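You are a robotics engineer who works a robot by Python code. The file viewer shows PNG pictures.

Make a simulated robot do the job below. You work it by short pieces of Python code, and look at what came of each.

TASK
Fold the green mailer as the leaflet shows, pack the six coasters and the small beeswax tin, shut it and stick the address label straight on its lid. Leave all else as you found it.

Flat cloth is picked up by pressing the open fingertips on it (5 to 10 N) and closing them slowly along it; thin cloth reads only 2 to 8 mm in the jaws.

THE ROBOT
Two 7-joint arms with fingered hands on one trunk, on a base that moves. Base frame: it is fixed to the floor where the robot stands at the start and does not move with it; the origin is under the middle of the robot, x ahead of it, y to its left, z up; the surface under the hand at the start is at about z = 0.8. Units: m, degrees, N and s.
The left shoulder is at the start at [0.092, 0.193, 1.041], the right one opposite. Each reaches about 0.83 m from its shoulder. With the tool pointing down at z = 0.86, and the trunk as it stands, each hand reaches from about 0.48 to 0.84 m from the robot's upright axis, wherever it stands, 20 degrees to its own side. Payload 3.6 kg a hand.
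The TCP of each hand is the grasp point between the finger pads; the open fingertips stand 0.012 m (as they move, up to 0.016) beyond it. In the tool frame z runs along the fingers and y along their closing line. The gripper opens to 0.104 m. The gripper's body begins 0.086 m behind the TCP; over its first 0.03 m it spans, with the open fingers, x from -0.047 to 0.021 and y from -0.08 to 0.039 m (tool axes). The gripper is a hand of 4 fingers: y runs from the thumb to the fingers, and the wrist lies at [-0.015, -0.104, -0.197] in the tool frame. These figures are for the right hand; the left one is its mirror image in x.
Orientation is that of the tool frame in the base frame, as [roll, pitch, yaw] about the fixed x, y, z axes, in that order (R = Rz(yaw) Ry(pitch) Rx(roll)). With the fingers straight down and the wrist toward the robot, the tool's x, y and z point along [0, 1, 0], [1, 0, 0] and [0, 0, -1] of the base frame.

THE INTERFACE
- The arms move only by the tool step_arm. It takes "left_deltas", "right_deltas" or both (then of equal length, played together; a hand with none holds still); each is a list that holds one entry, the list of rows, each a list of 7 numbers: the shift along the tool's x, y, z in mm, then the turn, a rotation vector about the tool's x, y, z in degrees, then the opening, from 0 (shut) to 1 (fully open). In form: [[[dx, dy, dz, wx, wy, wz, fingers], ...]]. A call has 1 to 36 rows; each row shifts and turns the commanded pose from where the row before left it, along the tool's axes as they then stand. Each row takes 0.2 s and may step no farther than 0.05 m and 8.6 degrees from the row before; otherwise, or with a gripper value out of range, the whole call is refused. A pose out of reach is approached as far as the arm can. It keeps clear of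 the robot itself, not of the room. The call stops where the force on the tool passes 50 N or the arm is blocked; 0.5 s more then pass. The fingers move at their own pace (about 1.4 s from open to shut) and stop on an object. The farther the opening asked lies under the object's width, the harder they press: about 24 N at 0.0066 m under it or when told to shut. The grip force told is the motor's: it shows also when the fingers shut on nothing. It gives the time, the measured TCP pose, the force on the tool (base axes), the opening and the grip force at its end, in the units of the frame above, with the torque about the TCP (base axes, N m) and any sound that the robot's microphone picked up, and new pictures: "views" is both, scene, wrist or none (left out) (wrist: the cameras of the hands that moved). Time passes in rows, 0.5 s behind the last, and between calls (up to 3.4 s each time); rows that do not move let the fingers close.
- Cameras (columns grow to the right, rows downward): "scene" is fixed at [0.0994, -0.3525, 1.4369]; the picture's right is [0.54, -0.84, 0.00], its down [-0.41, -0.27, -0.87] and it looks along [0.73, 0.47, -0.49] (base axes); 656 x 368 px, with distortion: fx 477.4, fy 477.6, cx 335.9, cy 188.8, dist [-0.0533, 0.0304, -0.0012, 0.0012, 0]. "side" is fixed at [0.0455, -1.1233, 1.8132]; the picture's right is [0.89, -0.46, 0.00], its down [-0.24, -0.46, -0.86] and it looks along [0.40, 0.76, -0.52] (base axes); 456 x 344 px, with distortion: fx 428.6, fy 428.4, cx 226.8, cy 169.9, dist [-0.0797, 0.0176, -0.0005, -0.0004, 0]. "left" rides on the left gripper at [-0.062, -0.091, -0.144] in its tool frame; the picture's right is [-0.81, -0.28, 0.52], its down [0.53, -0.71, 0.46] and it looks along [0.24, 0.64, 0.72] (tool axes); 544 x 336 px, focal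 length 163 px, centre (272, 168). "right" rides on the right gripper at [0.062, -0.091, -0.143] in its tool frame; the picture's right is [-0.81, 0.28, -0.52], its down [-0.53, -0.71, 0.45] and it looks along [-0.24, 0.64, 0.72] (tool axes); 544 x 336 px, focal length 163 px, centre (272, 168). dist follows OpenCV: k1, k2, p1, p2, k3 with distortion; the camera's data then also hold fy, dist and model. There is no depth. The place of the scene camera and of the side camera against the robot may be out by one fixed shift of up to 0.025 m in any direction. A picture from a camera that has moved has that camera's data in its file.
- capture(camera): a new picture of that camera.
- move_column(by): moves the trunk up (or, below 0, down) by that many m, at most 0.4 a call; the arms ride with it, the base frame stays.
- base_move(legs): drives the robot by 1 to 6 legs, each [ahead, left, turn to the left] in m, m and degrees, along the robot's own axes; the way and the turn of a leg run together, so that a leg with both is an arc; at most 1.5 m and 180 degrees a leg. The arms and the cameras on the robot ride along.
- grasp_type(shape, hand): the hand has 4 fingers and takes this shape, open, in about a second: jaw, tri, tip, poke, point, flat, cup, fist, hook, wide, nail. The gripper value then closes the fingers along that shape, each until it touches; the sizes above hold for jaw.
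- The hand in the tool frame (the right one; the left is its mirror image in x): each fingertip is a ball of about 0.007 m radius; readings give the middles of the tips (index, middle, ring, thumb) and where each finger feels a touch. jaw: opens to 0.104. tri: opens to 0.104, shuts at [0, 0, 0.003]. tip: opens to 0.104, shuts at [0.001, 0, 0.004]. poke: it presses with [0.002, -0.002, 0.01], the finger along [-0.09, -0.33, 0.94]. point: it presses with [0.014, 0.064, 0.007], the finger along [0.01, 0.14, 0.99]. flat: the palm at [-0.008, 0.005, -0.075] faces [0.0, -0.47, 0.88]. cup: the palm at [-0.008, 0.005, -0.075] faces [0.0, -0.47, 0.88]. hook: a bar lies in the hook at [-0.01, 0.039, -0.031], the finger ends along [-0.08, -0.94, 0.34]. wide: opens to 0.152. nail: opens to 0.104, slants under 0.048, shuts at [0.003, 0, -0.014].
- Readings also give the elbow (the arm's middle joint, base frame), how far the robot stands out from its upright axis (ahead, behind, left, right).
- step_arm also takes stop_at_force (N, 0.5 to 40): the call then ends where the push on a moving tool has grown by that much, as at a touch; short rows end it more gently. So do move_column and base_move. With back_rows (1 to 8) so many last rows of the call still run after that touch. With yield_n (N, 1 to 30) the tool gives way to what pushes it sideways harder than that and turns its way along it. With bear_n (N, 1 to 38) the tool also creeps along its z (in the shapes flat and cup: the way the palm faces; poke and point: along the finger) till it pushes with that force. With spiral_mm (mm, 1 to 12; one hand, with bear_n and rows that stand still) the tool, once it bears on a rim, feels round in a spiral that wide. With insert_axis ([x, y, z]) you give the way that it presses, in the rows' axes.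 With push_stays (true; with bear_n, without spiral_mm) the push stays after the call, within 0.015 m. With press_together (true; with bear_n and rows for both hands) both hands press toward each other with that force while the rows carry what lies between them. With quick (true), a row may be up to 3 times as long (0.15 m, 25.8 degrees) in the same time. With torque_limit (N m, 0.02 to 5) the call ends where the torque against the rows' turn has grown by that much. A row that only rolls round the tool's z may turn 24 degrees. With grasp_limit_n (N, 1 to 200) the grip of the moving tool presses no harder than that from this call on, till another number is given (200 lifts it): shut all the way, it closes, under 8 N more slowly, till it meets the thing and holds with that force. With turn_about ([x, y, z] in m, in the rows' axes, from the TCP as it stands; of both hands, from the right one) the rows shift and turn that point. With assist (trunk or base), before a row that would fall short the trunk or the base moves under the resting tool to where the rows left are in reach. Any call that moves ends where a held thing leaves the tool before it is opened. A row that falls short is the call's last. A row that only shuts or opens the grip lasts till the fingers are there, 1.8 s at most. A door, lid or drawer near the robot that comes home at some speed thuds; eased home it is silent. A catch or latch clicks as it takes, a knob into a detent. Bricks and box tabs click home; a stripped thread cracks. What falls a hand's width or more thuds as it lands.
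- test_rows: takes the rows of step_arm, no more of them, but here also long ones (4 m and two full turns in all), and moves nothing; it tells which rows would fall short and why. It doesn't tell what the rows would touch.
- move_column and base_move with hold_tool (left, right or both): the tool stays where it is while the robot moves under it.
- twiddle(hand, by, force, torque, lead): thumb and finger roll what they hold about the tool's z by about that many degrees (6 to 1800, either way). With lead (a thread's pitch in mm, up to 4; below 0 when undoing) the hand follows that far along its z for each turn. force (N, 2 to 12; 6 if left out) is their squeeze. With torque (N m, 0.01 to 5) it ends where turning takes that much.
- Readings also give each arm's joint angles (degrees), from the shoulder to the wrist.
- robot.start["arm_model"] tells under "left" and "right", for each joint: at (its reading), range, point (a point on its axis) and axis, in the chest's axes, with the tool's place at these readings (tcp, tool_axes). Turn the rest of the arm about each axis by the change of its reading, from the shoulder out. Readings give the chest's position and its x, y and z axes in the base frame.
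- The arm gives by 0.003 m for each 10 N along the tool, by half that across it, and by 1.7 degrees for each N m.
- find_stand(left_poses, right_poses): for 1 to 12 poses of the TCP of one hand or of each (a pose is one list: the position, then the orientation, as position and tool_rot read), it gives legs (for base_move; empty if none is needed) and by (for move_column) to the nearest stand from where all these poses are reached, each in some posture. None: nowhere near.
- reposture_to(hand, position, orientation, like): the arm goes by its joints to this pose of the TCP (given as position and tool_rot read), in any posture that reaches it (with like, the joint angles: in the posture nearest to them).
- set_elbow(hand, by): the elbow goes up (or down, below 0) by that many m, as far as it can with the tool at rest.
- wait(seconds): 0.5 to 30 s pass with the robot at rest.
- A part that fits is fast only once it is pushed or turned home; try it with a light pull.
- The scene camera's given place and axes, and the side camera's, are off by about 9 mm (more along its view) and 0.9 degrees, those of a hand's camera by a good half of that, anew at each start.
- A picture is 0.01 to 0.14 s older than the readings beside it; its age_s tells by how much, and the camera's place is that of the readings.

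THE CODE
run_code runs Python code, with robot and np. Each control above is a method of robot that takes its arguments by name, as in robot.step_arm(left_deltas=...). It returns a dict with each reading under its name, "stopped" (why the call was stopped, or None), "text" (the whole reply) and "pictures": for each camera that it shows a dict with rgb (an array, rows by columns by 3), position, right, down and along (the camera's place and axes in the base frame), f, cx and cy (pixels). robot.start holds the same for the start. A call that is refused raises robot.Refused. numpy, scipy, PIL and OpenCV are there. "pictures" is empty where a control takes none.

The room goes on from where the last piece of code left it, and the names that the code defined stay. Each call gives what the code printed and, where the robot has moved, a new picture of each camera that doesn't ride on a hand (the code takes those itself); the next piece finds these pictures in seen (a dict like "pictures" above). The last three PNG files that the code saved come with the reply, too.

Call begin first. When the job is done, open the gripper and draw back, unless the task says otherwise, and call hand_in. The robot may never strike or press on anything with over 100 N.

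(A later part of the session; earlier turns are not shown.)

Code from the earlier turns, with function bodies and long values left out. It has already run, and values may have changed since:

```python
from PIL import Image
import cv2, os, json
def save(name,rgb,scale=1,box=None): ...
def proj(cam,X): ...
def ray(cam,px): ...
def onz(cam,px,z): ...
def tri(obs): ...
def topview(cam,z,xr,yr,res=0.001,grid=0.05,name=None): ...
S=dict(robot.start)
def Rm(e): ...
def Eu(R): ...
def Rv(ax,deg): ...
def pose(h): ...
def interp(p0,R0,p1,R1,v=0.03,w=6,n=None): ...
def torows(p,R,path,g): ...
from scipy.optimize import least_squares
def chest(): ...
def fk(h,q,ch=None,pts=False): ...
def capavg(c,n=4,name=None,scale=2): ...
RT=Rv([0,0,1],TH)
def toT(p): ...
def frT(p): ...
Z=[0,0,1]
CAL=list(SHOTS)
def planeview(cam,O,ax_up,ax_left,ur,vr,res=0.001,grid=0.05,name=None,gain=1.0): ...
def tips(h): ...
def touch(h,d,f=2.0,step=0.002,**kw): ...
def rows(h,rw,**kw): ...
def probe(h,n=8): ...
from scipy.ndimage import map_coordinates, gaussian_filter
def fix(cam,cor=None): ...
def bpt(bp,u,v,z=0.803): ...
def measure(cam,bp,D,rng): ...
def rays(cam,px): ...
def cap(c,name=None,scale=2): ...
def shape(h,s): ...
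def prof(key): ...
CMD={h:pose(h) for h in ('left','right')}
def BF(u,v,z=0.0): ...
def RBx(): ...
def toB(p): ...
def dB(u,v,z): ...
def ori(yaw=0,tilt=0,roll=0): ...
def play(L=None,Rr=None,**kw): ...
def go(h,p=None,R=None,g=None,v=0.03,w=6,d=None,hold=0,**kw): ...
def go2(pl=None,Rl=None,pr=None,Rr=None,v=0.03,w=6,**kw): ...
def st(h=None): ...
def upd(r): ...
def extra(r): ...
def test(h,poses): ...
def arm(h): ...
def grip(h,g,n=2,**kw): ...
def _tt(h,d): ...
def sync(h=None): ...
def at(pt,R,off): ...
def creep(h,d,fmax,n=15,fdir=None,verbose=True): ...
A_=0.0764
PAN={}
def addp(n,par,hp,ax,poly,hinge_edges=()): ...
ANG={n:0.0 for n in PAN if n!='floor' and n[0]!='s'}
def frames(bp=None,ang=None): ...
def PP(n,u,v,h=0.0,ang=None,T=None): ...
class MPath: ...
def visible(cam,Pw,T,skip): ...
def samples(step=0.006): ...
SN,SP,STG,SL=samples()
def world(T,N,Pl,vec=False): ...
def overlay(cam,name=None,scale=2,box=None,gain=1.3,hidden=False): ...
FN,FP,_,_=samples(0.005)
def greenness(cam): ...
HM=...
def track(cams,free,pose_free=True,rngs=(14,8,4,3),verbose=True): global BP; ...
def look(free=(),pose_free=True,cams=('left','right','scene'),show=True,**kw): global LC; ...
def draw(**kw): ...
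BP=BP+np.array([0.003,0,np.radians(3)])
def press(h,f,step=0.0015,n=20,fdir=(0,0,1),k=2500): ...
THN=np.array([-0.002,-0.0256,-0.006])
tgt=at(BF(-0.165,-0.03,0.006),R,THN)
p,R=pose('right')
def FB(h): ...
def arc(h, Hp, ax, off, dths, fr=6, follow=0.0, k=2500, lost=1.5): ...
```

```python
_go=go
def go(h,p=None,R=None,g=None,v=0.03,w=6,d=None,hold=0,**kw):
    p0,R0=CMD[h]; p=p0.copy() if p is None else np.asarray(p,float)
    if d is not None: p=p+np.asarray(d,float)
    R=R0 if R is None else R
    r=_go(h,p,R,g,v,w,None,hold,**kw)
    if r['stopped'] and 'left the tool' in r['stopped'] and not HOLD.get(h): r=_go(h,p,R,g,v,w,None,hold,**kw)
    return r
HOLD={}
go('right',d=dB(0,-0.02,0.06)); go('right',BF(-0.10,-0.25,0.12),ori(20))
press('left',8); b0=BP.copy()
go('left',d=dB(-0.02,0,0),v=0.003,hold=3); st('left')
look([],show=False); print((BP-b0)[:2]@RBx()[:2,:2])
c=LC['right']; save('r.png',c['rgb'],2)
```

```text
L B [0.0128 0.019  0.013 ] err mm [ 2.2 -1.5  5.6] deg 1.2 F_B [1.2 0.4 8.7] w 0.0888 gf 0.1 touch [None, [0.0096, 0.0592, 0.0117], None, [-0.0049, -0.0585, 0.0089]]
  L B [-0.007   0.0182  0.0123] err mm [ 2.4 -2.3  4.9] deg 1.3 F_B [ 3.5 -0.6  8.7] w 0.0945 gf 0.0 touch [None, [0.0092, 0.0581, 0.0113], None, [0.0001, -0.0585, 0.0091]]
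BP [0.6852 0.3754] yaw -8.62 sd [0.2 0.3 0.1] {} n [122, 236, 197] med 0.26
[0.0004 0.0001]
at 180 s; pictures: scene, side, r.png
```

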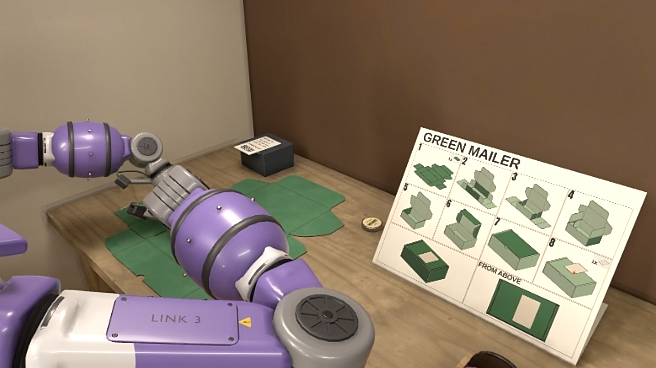

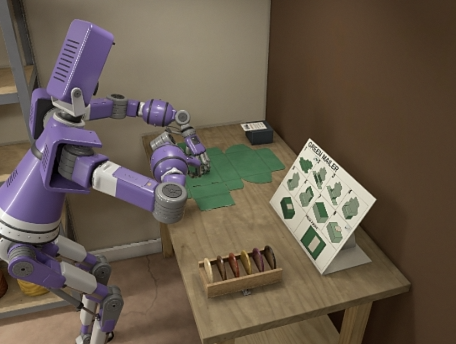

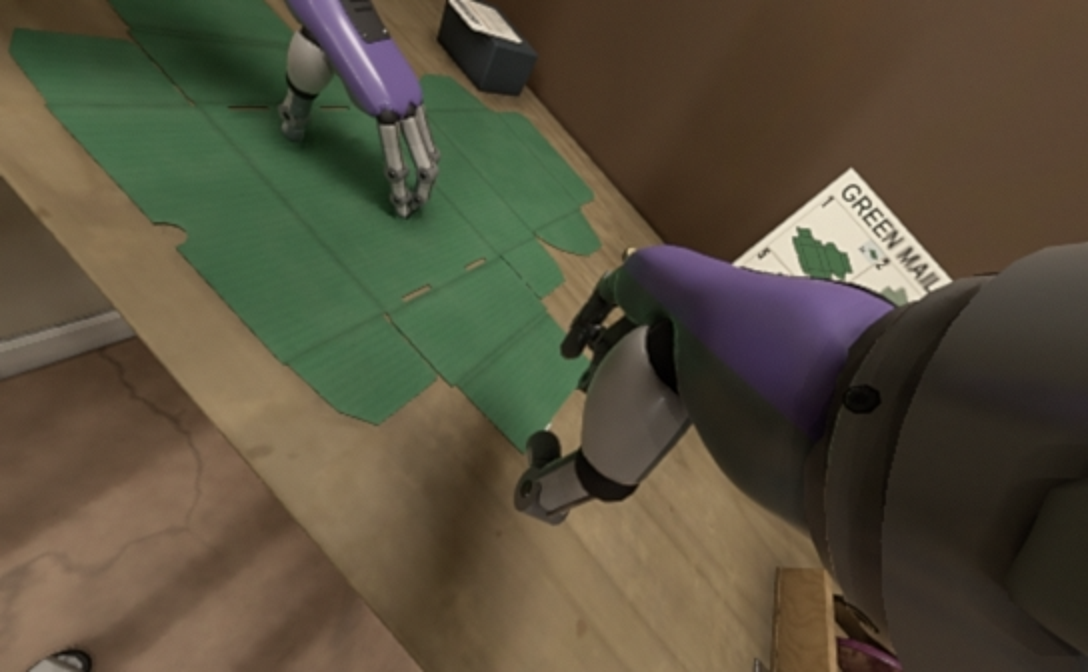

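```python
go('left',d=[0,0,0.07],v=0.015)
shape('left','flat'); shape('right','flat'); 
grip('left',1.0,3); grip('right',1.0,3)
print(S['left_fingertips'],S['right_fingertips'])
def tipoff(h,i): return np.array(S[h+'_fingertips'][i])
Rl=ori(-15,-20); Rr_=ori(15,-20)
pl=at(BF(0.11,0.08,0.04),Rl,tipoff('left',1)); pr=at(BF(0.11,-0.08,0.04),Rr_,tipoff('right',1))
print(test('left',[(pl,Rl),(pl+dB(-0.08,-0.06,-0.03),Rl)])); print(test('right',[(pr,Rr_),(pr+dB(-0.08,-0.06,-0.03),Rr_)]))
go2(pl+[0,0,0.03],Rl,pr+[0,0,0.03],Rr_)
go2(pl-[0,0,0.027],Rl,pr-[0,0,0.027],Rr_,v=0.01)
press('left',5,0.001); press('right',5,0.001)
b0=BP.copy()
go2(CMD['left'][0]+dB(-0.025,0,0),None,CMD['right'][0]+dB(-0.025,0,0),None,v=0.004); upd(robot.wait(seconds=0.5)); st()
BP[:2]+=dB(-0.02,0,0)[:2]
look([]); print((BP-b0)[:2]@RBx()[:2,:2])
```

```text
[[-0.0113, 0.0943, -0.0209], [0.0105, 0.1059, -0.0184], [0.0335, 0.0962, -0.024], [-0.0413, 0.0564, -0.0467]] [[0.0117, 0.0958, -0.0241], [-0.0108, 0.106, -0.0201], [-0.0315, 0.0965, -0.0241], [0.0412, 0.0573, -0.047]]
every row is in reach
every row is in reach
  L B [0.0058 0.0983 0.0247] err mm [0.7 1.  2.9] deg 1.0 F_B [-1.   0.6  4.3] w 0.0 gf 0.0 touch [None, [0.0099, 0.1081, -0.0143], None, None]
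  R B [ 0.0027 -0.0976  0.0244] err mm [-1.6 -0.5  2.3] deg 0.6 F_B [-0.5 -0.2  4.4] w 0.0 gf 0.1 touch [None, [-0.0112, 0.1081, -0.015], None, None]
  L B [-0.0193  0.0967  0.0248] err mm [ 0.6 -0.6  3. ] deg 1.0 F_B [ 1.1 -0.   4. ] w 0.0 gf 0.1 touch [None, [0.0109, 0.1074, -0.0155], None, None]
  R B [-0.0198 -0.0974  0.0254] err mm [ 0.9 -0.3  3.3] deg 0.8 F_B [-0.  -0.7  6.4] w 0.0 gf 0.0 touch [None, [-0.0096, 0.1064, -0.0135], None, None]
BP [0.6806 0.3769] yaw -8.80 sd [0.1 0.3 0.1] {} n [132, 121, 234] med 0.39
[-0.0048  0.0007]
at 208 s; pictures: scene, side, l.png, r.png, s.png
```

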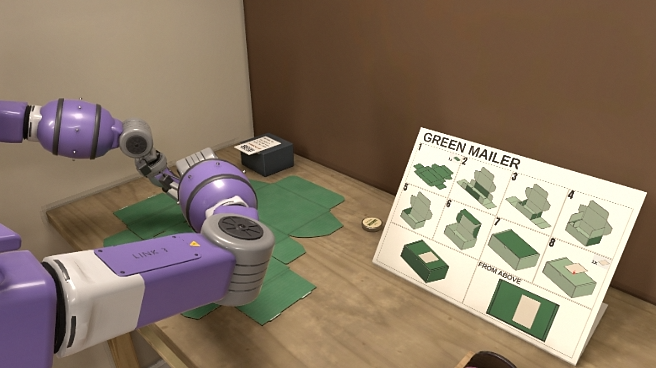

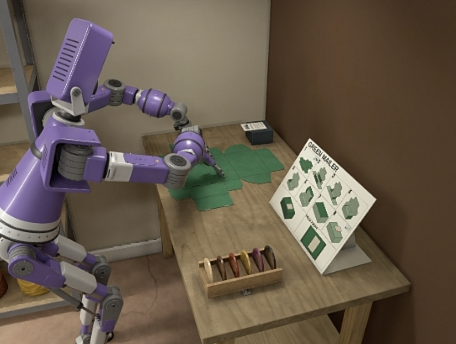

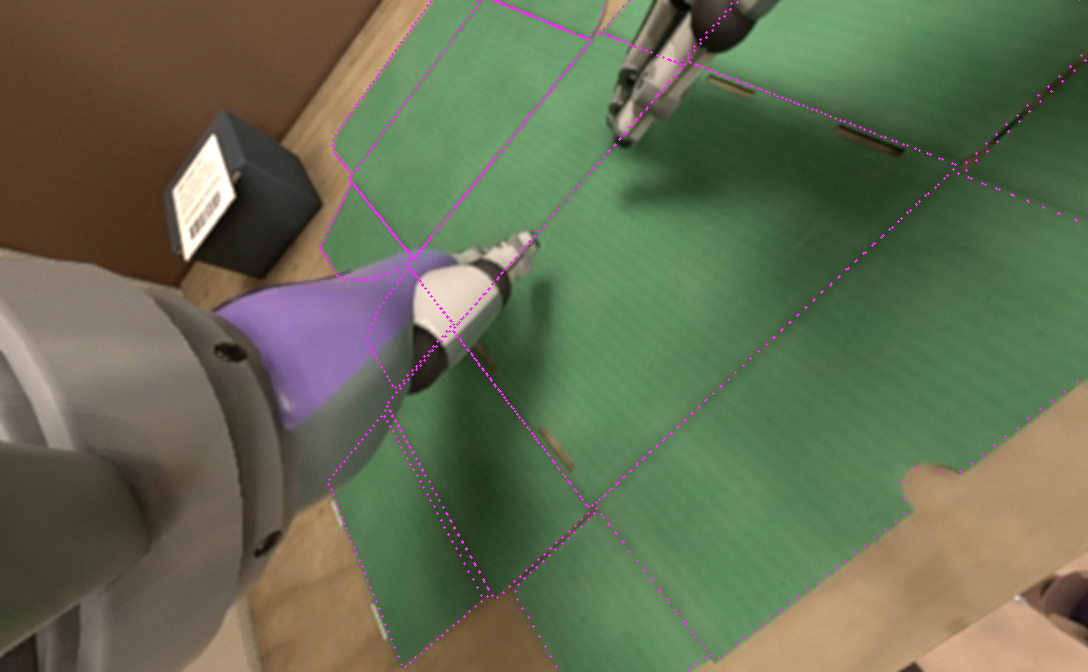

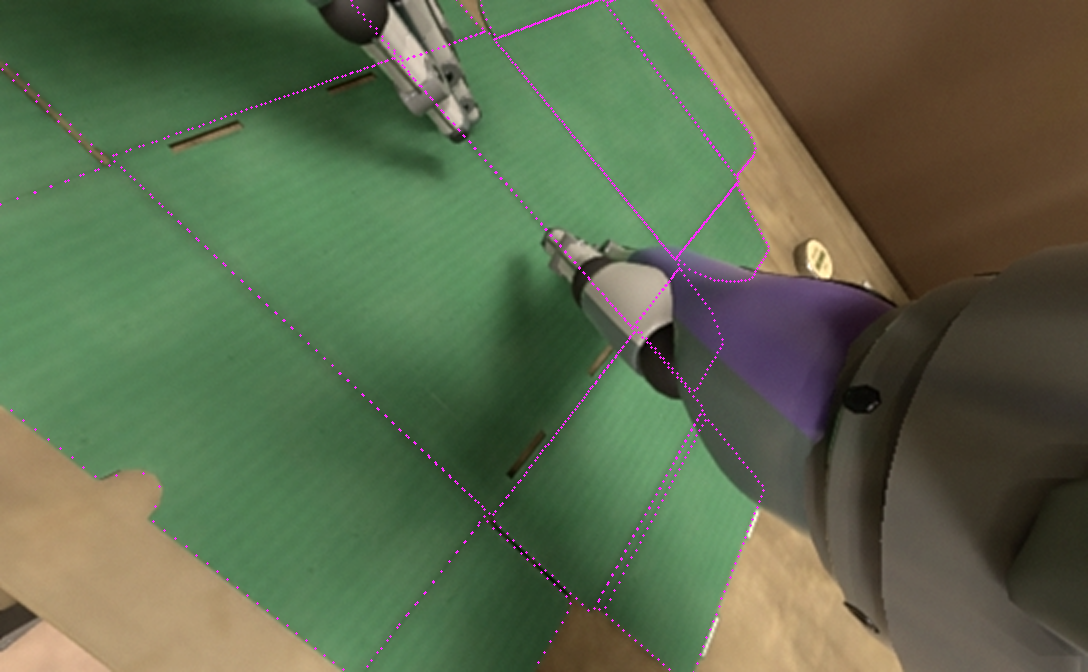

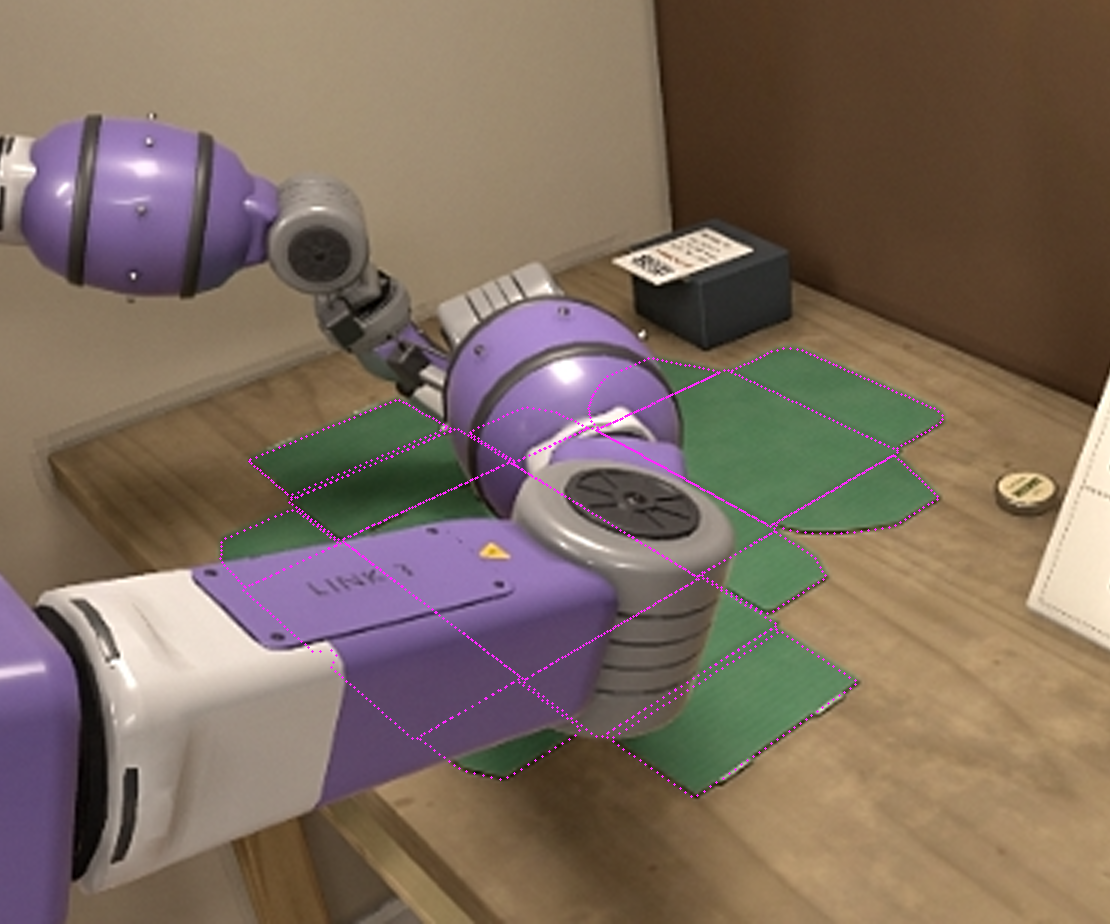

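```python
go('left',d=[0,0,0.03],v=0.015); go('right',d=[0,0,0.03],v=0.015)
Rl=ori(-10,5); Rr_=ori(10,5)
pl=at(BF(0.19,0.085,0.04),Rl,tipoff('left',1)); pr=at(BF(0.19,-0.085,0.04),Rr_,tipoff('right',1))
print(test('left',[(pl,Rl),(pl+dB(-0.08,-0.06,-0.03),Rl)])); print(test('right',[(pr,Rr_),(pr+dB(-0.08,-0.06,-0.03),Rr_)]))
go2(pl,Rl,pr,Rr_)
go2(pl-[0,0,0.026],Rl,pr-[0,0,0.026],Rr_,v=0.01)
press('left',6,0.001); press('right',6,0.001); print(S['left_fingertips'],S['right_fingertips'])
b0=BP.copy()
r=go2(CMD['left'][0]+dB(-0.025,0,0),None,CMD['right'][0]+dB(-0.025,0,0),None,v=0.004); st(); upd(robot.wait(seconds=0.5)); st()
BP[:2]+=dB(-0.015,0,0)[:2]
look([],show=False); print((BP-b0)[:2]@RBx()[:2,:2]); arm('left'); arm('right')
```

```text
every row is in reach
every row is in reach
  L B [ 0.0863  0.092  -0.0229] err mm [-0.  -0.5  3.7] deg 1.0 F_B [-0.8  0.2  5.5] w 0.0 gf 0.1 touch [None, [0.0114, 0.1064, -0.0149], None, None]
  R B [ 0.0845 -0.0946 -0.0235] err mm [-1.  -1.3  2.7] deg 1.0 F_B [-0.8 -0.5  5.3] w 0.0 gf 0.1 touch [None, [-0.01, 0.1053, -0.0152], None, None]
[[-0.0122, 0.0976, -0.0259], [0.011, 0.1064, -0.0194], [0.0335, 0.0962, -0.024], [-0.0413, 0.0564, -0.0467]] [[0.0117, 0.0958, -0.0241], [-0.0104, 0.1067, -0.0205], [-0.0315, 0.0965, -0.0241], [0.0412, 0.0573, -0.047]]
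  L B [ 0.0641  0.0928 -0.0234] err mm [2.8 0.3 3.2] deg 0.9 F_B [ 2.8 -0.3  5. ] w 0.0 gf 0.0 touch [None, [0.0096, 0.1058, -0.0144], None, None]
  R B [ 0.0606 -0.0949 -0.0226] err mm [ 0.1 -1.7  3.6] deg 1.0 F_B [1.3 0.2 5.9] w 0.0 gf 0.2 touch [None, [-0.0111, 0.106, -0.0154], None, None]
  L B [ 0.0639  0.0927 -0.0235] err mm [2.6 0.2 3.1] deg 0.9 F_B [ 2.3 -0.1  5.2] w 0.0 gf 0.1 touch [None, [0.0107, 0.1062, -0.0149], None, None]
  R B [ 0.0605 -0.0949 -0.0226] err mm [-0.  -1.7  3.6] deg 1.0 F_B [ 1.9 -0.2  5.4] w 0.0 gf 0.1 touch [None, [-0.0107, 0.1054, -0.0151], None, None]
BP [0.6731 0.3776] yaw -8.78 sd [0.3 0.4 0.1] {} n [91, 86, 237] med 0.23
[-0.0076 -0.0004]
  left q [105.9, 39.3, -105.4, 68.4, 68.8, -23.1, 27.2] elbowT [0.295 0.682 1.088]
  right q [93.0, 11.4, -85.4, 70.5, 24.6, -62.6, 72.6] elbowT [0.427 0.103 1.018]
at 233 s; pictures: scene, side
```

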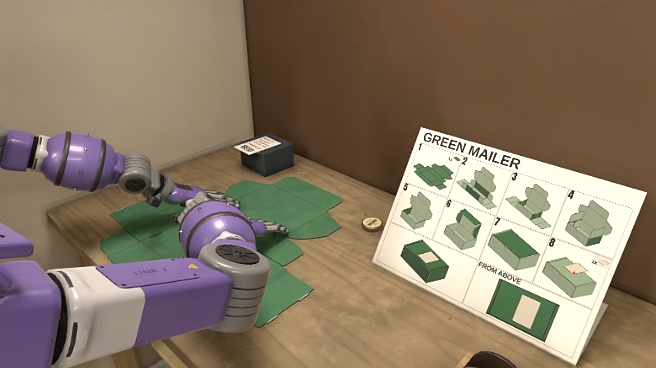

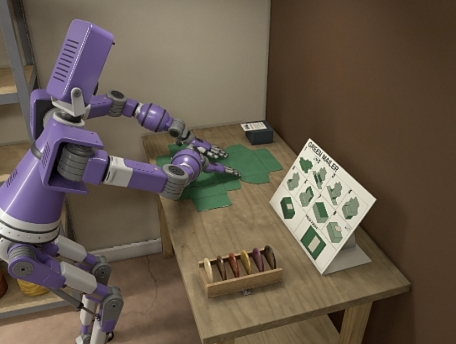

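```python
go('left',d=[0,0,0.03],v=0.015); go('right',d=[0,0,0.03],v=0.015)
a=planeview(fix(CAL[12]),[0,0,0.8],RT[:,0],RT[:,1],(0.36,0.5),(0.15,0.85),res=0.0005,grid=0.02,gain=1.3)
b=planeview(fix(CAL[11]),[0,0,0.8],RT[:,0],RT[:,1],(0.36,0.5),(-0.1,0.6),res=0.0005,grid=0.02,gain=1.3)
save('a.png',np.vstack([a,b])); print(toT(BF(0,0)))
```

```text
[0.5973 0.4888 0.8   ]
at 235 s; pictures: scene, side, a.png
```

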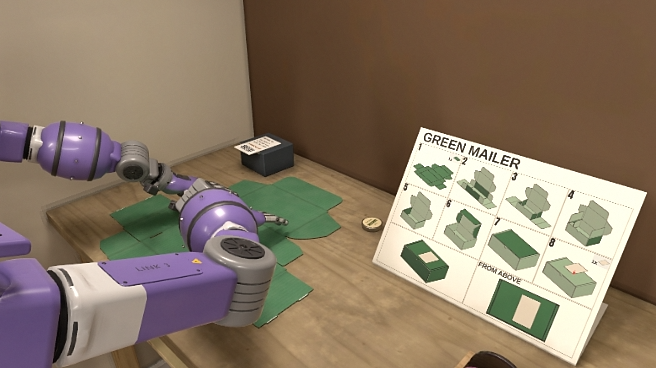

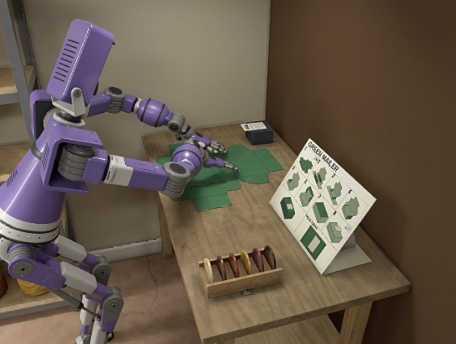

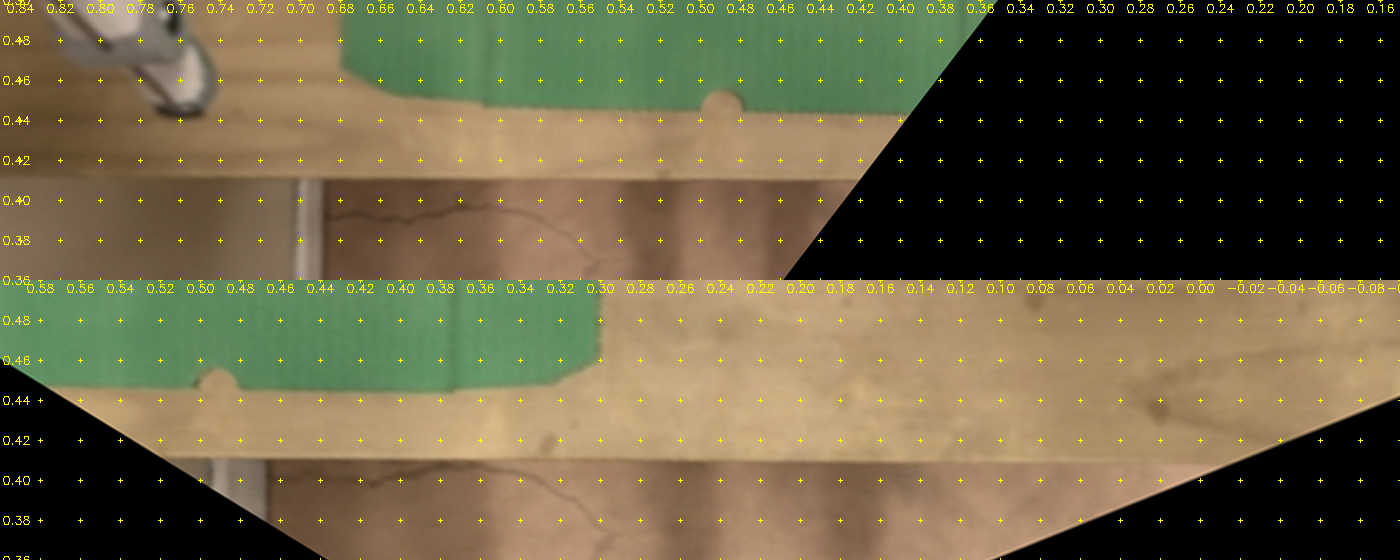

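```python
Rl=ori(-15,-22); Rr_=ori(15,-22)
pl=at(BF(0.096,0.208,0.04),Rl,tipoff('left',1)); pr=at(BF(0.096,-0.235,0.04),Rr_,tipoff('right',1))
mv=frT([-0.079,-0.078,0])
print(test('left',[(pl,Rl),(pl+mv-[0,0,0.03],Rl)])); print(test('right',[(pr,Rr_),(pr+mv-[0,0,0.03],Rr_)]))
go2(pl+[0,0,0.02],Rl,pr+[0,0,0.02],Rr_)
go2(pl-[0,0,0.03],Rl,pr-[0,0,0.03],Rr_,v=0.01)
press('left',2.5,0.001); press('right',2.5,0.001); print(toB(tips('left')),toB(tips('right')))
b0=BP.copy()
r=go2(CMD['left'][0]+mv*0.4,None,CMD['right'][0]+mv*0.4,None,v=0.004); upd(robot.wait(seconds=0.5)); st()
BP[:2]+=frT([-0.019,-0.018,0])[:2]
look([]); print((BP-b0)[:2]@RT[:2,:2]); arm('left'); arm('right')
```

```text
every row is in reach
every row is in reach
  L B [-0.0101  0.2254  0.0269] err mm [-1.7  0.6  1. ] deg 0.6 F_B [-0.2 -0.2  2.2] w 0.0 gf 0.1 touch [None, [0.0107, 0.1082, -0.0137], None, None]
  R B [-0.008  -0.2534  0.0259] err mm [-2.2 -1.1 -0.4] deg 0.3 F_B [ 0.1 -0.2  2. ] w 0.0 gf 0.1 touch None
[[0.084  0.1871 0.0143]
 [0.0951 0.2081 0.0045]
 [0.094  0.2317 0.0131]
 [0.0468 0.167  0.0488]] [[ 0.0837 -0.2172  0.0125]
 [ 0.1017 -0.2363  0.0086]
 [ 0.0953 -0.2588  0.0124]
 [ 0.0499 -0.1955  0.048 ]]
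  L B [-0.0408  0.1951  0.0258] err mm [-0.2  0.9 -0.1] deg 0.5 F_B [-0.1  0.6  2.6] w 0.0 gf 0.2 touch [None, [0.0099, 0.1086, -0.015], None, None]
  R B [-0.0401 -0.2836  0.0265] err mm [-2.1 -0.7  0.2] deg 0.3 F_B [-0.1 -0.2  0. ] w 0.0 gf 0.0 touch [None, [-0.0116, 0.1106, -0.016], None, None]
BP [0.6541 0.3616] yaw -7.72 sd [0.1 0.2 0. ] {} n [105, 95, 192] med 0.22
[-0.0159 -0.019 ]
  left q [115.7, 50.2, -105.2, 70.5, 95.1, -56.9, -4.4] elbowT [0.257 0.721 1.13 ]
  right q [96.0, 44.0, -78.1, 101.4, 61.2, -79.4, 51.3] elbowT [ 0.403 -0.068  1.062]
at 255 s; pictures: scene, side, l.png, r.png, s.png
```

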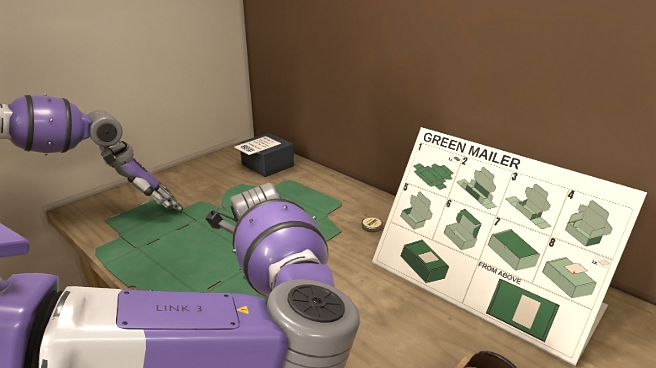

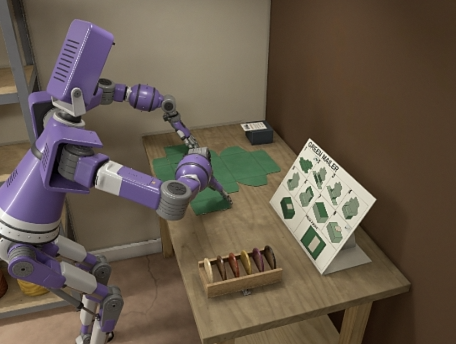

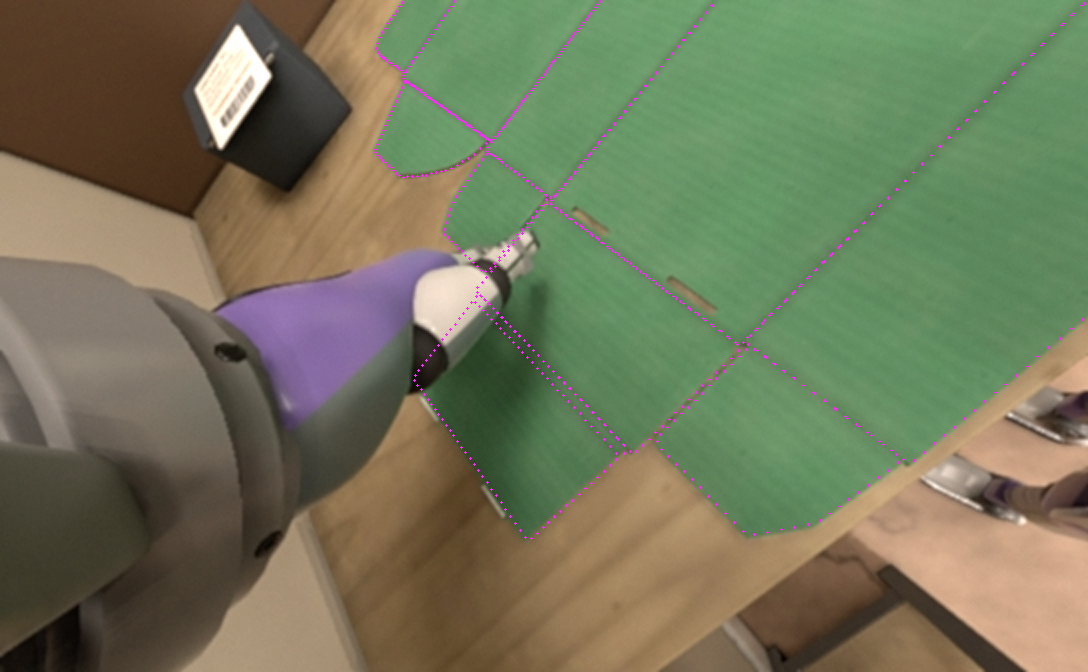

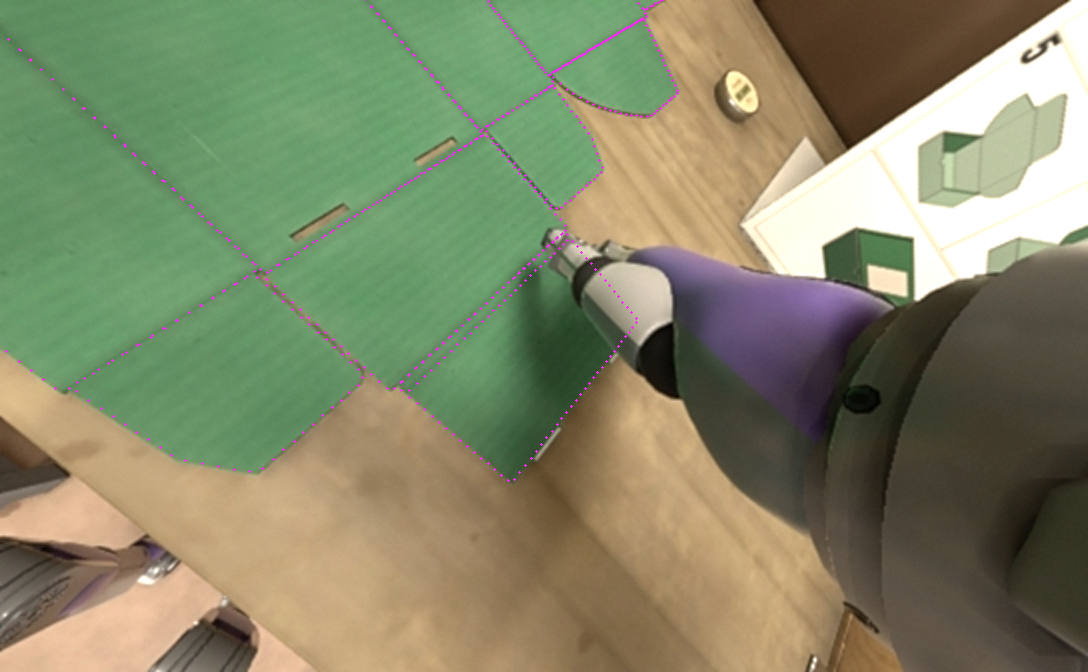

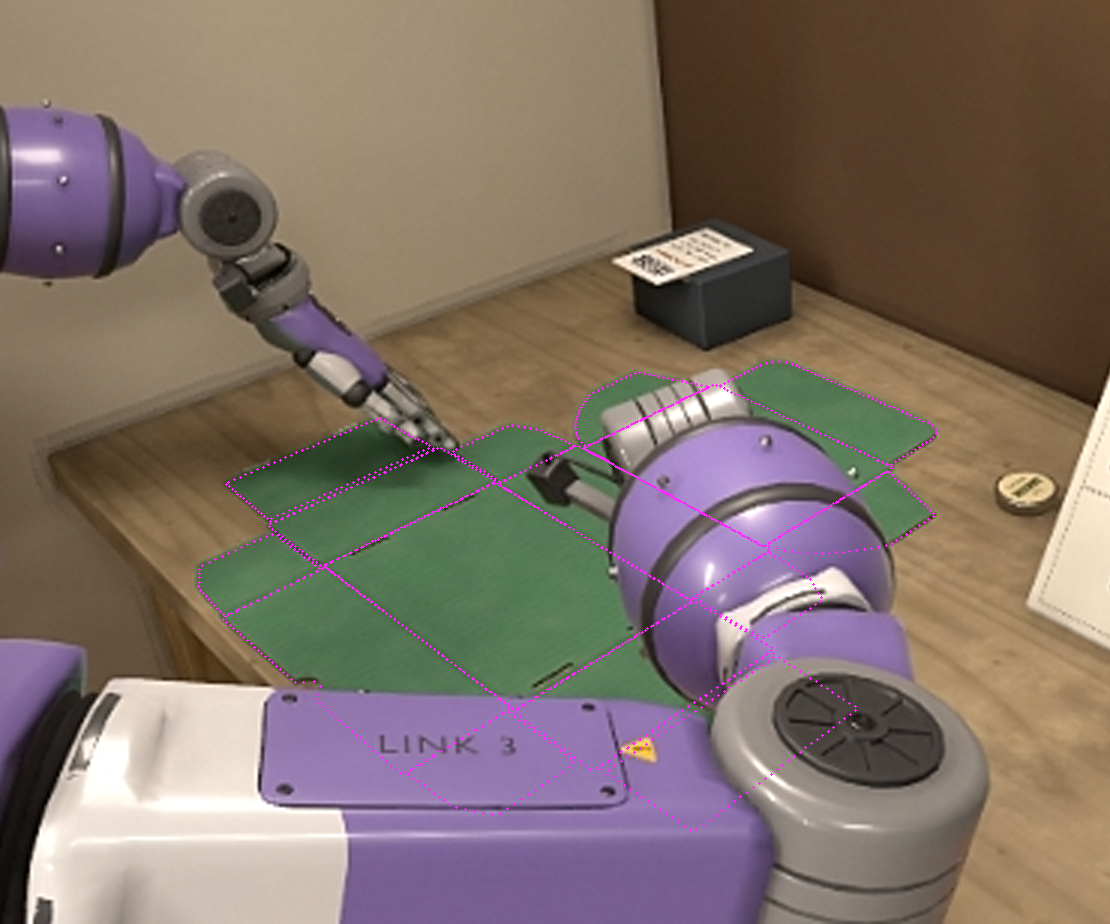

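```python
go('right',d=[0,0,-0.001],hold=2); st('right')
b0=BP.copy()
r=go2(CMD['left'][0]+frT([-0.046,-0.05,0]),None,CMD['right'][0]+frT([-0.062,-0.05,0]),None,v=0.004); upd(robot.wait(seconds=0.5)); st()
BP[:2]+=frT([-0.053,-0.047,0])[:2]; BP[2]=np.radians(-9.8)
go2(CMD['left'][0]+frT([0.005,0.005,0.01]),None,CMD['right'][0]+frT([0.005,0,0.01]),None,v=0.004)
go('left',d=[0,0,0.06]); go('right',d=[0,0,0.06])
look([]); print(toT(BF(0,0))); arm('left'); arm('right')
```

```text
R B [-0.0282 -0.2642  0.0265] err mm [-1.7 -0.5  1.2] deg 0.4 F_B [0.  0.1 1.4] w 0.0 gf 0.1 touch [None, [-0.0111, 0.1088, -0.0151], None, None]
  L B [-0.0689  0.1648  0.0265] err mm [-0.6 -0.5  0.6] deg 0.6 F_B [0.6 0.5 2.7] w 0.0 gf 0.1 touch [None, [0.0106, 0.1056, -0.0131], None, None]
  R B [-0.0921 -0.3118  0.0252] err mm [-1.6 -0.5 -0.1] deg 0.5 F_B [0.6 0.6 2.3] w 0.0 gf 0.0 touch [None, [-0.0101, 0.1079, -0.0153], None, None]
BP [0.5922 0.3245] yaw -9.87 sd [0.1 0.2 0. ] {} n [124, 147, 140] med 0.25
[0.5268 0.4224 0.8   ]
  left q [127.5, 57.6, -108.2, 92.3, 91.4, -63.8, 10.4] elbowT [0.22  0.745 1.174]
  right q [99.3, 57.7, -73.4, 120.7, 68.4, -86.5, 55.1] elbowT [ 0.369 -0.126  1.098]
at 264 s; pictures: scene, side, l.png, r.png, s.png
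```

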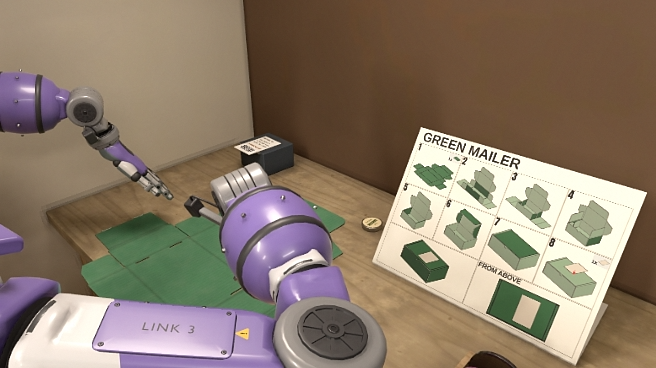

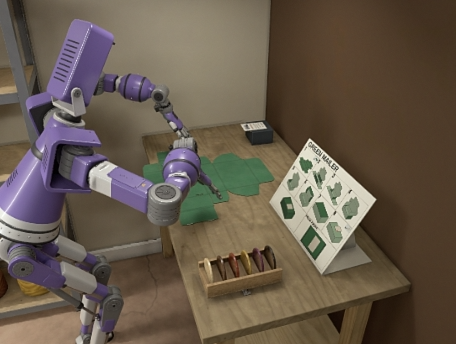

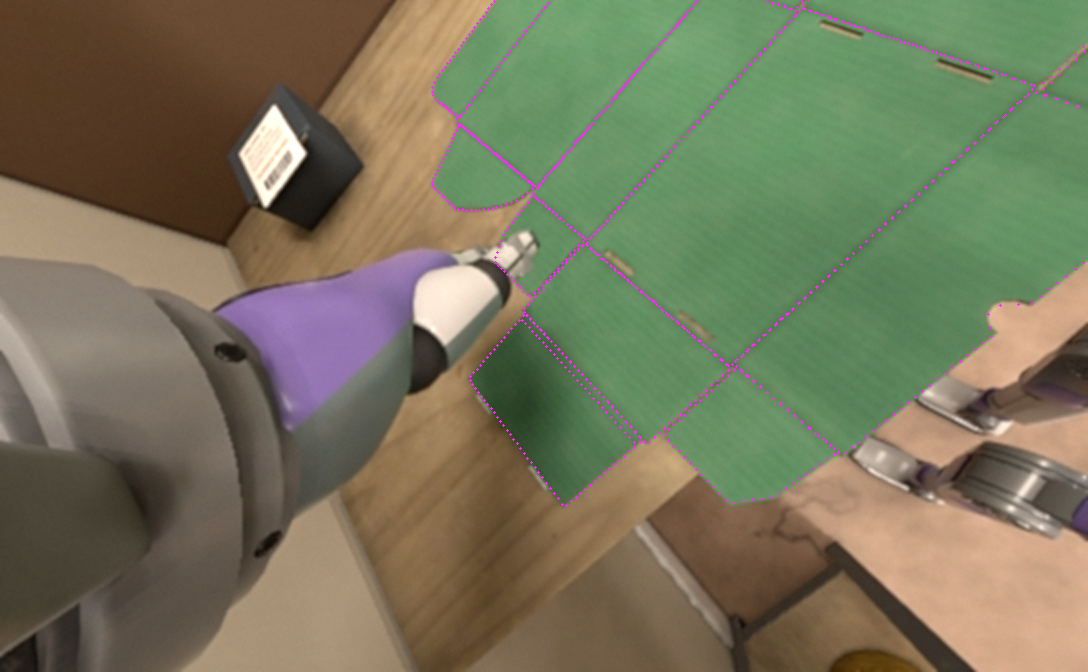

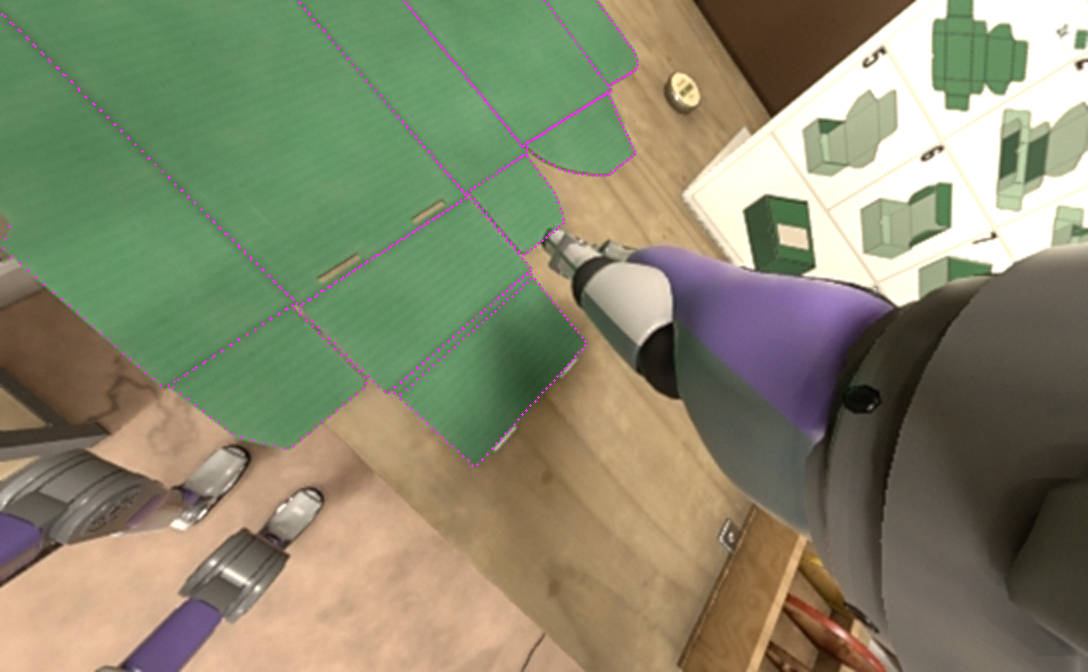

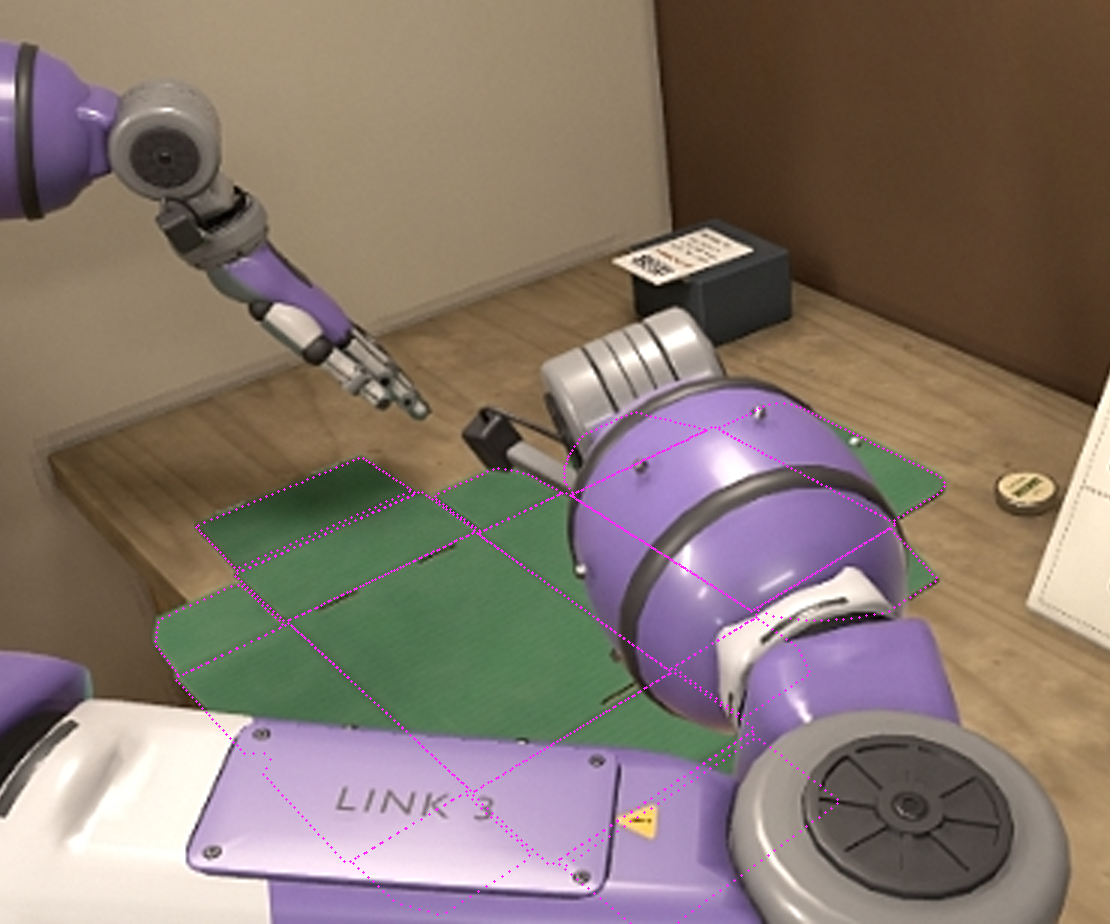

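```python
print(toT(onz(LC['left'],np.array([835,548])/2,0)),toT(onz(LC['left'],np.array([738,622])/2,0.1)))
def drive(u,v,head,**kw):
    x,y,hd=S['robot x, y, heading']; t=frT([u,v,0])-[x,y,0]; l=t@Rv(Z,hd)
    legs=[]
    if np.hypot(l[0],l[1])>0.003: legs.append([float(l[0]),float(l[1]),0.0])
    if abs(head-hd)>1: legs.append([0.0,0.0,float(head-hd)])
    r=upd(robot.base_move(legs=legs,**kw)); extra(r); sync()
    x,y,hd=S['robot x, y, heading']; print('robot T',toT([x,y,0])[:2],hd); return r
shape('left','jaw'); shape('right','nail')
go2(BF(0.06,0.14,0.16),ori(-50),BF(0.0,-0.15,0.16),ori(20)); arm('left')
drive(-0.055,0.215,-5); arm('left'); arm('right'); st()
look([],show=False)
```

```text
[-0.0423  0.592   0.    ] [0.0023 0.8694 0.1   ]
  left q [120.8, 51.7, -92.1, 82.6, 111.5, -57.6, -35.4] elbowT [0.25  0.726 1.162]
robot T [-0.0545  0.2153] -5.0
  left q [120.8, 51.8, -92.2, 82.5, 111.5, -57.6, -35.3] elbowT [0.193 0.659 1.162]
  right q [104.5, 42.9, -73.0, 127.3, 50.8, -89.5, 69.0] elbowT [ 0.292 -0.142  1.102]
  L B [-0.0125  0.0424  0.1616] err mm [0.  0.6 0.6] deg 0.2 F_B [ 0.2 -0.3 -0.8] w 0.0972 gf 0.1 touch None
  R B [-0.0987 -0.2421  0.1598] err mm [ 0.3  0.8 -0.9] deg 0.1 F_B [0.  0.  0.6] w 0.0984 gf 0.0 touch None
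BP [0.5916 0.3233] yaw -9.86 sd [0.2 0.2 0.1] {} n [180, 296, 230] med 0.33
at 272 s; pictures: scene, side
```

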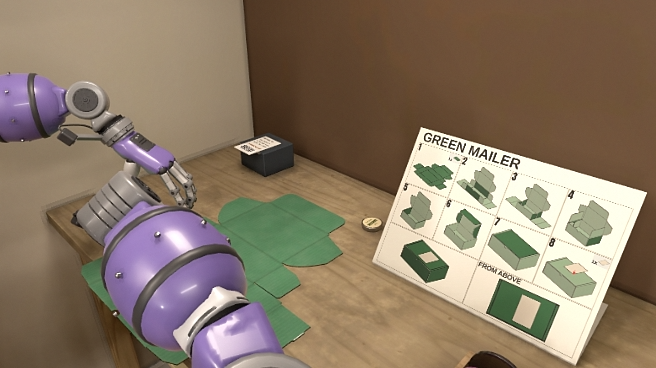

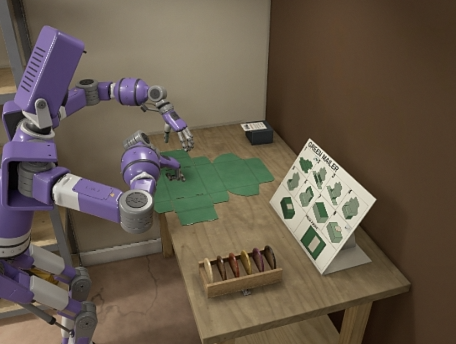

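```python
go('left',BF(0.015,0.055,0.06),ori(-70),g=0.8)
go('left',BF(0.015,0.055,0.022),v=0.01); go('left',BF(0.015,0.055,0.011),v=0.002,hold=3); press('left',13)
grip('right',0.45,3)
TB=np.array([0.0007,-0.0308,-0.0148])
def fpose(th,r=0.0696,n=0.0105,v=-0.07,yaw=10,tilt=None):
    t=np.radians(th); c=BF(-A_-r*np.cos(t)-n*np.sin(t),v,0.0015+r*np.sin(t)-n*np.cos(t))
    R=ori(yaw,max(0,25-th*25/60) if tilt is None else tilt); return at(c,R,TB),R
p,R=fpose(0,n=0.0125)
print(test('right',[(p+dB(-0.03,0,0.06),R),(p+dB(-0.03,0,0),R),(p,R)]+[fpose(t) for t in (30,60,90,130)]))
go('right',p+dB(-0.03,0,0.06),R); arm('right')
go('right',p+dB(-0.03,0,0),R,v=0.01,hold=2); st('right')
go('right',p,R,v=0.005,hold=2); st('right'); arm('right')
look(['F'])
```

```text
L B [0.0146 0.0546 0.0138] err mm [-0.4 -0.4  6.3] deg 0.9 F_B [-2.8  2.1 12.6] w 0.0801 gf 0.1 touch [None, [0.0087, 0.0493, 0.0123], None, [-0.0043, -0.0557, 0.01]]
every row is in reach
  right q [89.8, 7.8, -99.4, 113.8, -3.3, -101.8, 96.0] elbowT [0.303 0.039 0.998]
  R B [-0.1426 -0.0652 -0.0106] err mm [-0.3 -0.4  0.8] deg 0.1 F_B [ 0.5  0.1 -0.1] w 0.0449 gf 0.0 touch None
  R B [-0.111  -0.0643 -0.0123] err mm [ 1.2  0.5 -0.9] deg 0.1 F_B [ 0.4  0.2 -0.5] w 0.0449 gf 0.2 touch None
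  right q [86.8, 8.6, -102.8, 102.2, -6.9, -90.3, 99.8] elbowT [0.292 0.031 0.982]
BP [0.5921 0.3241] yaw -9.93 sd [0.2 0.3 0.1] {'F': '-0.4~0.1'} n [135, 201, 268] med 0.27
at 290 s; pictures: scene, side, l.png, r.png, s.png
```

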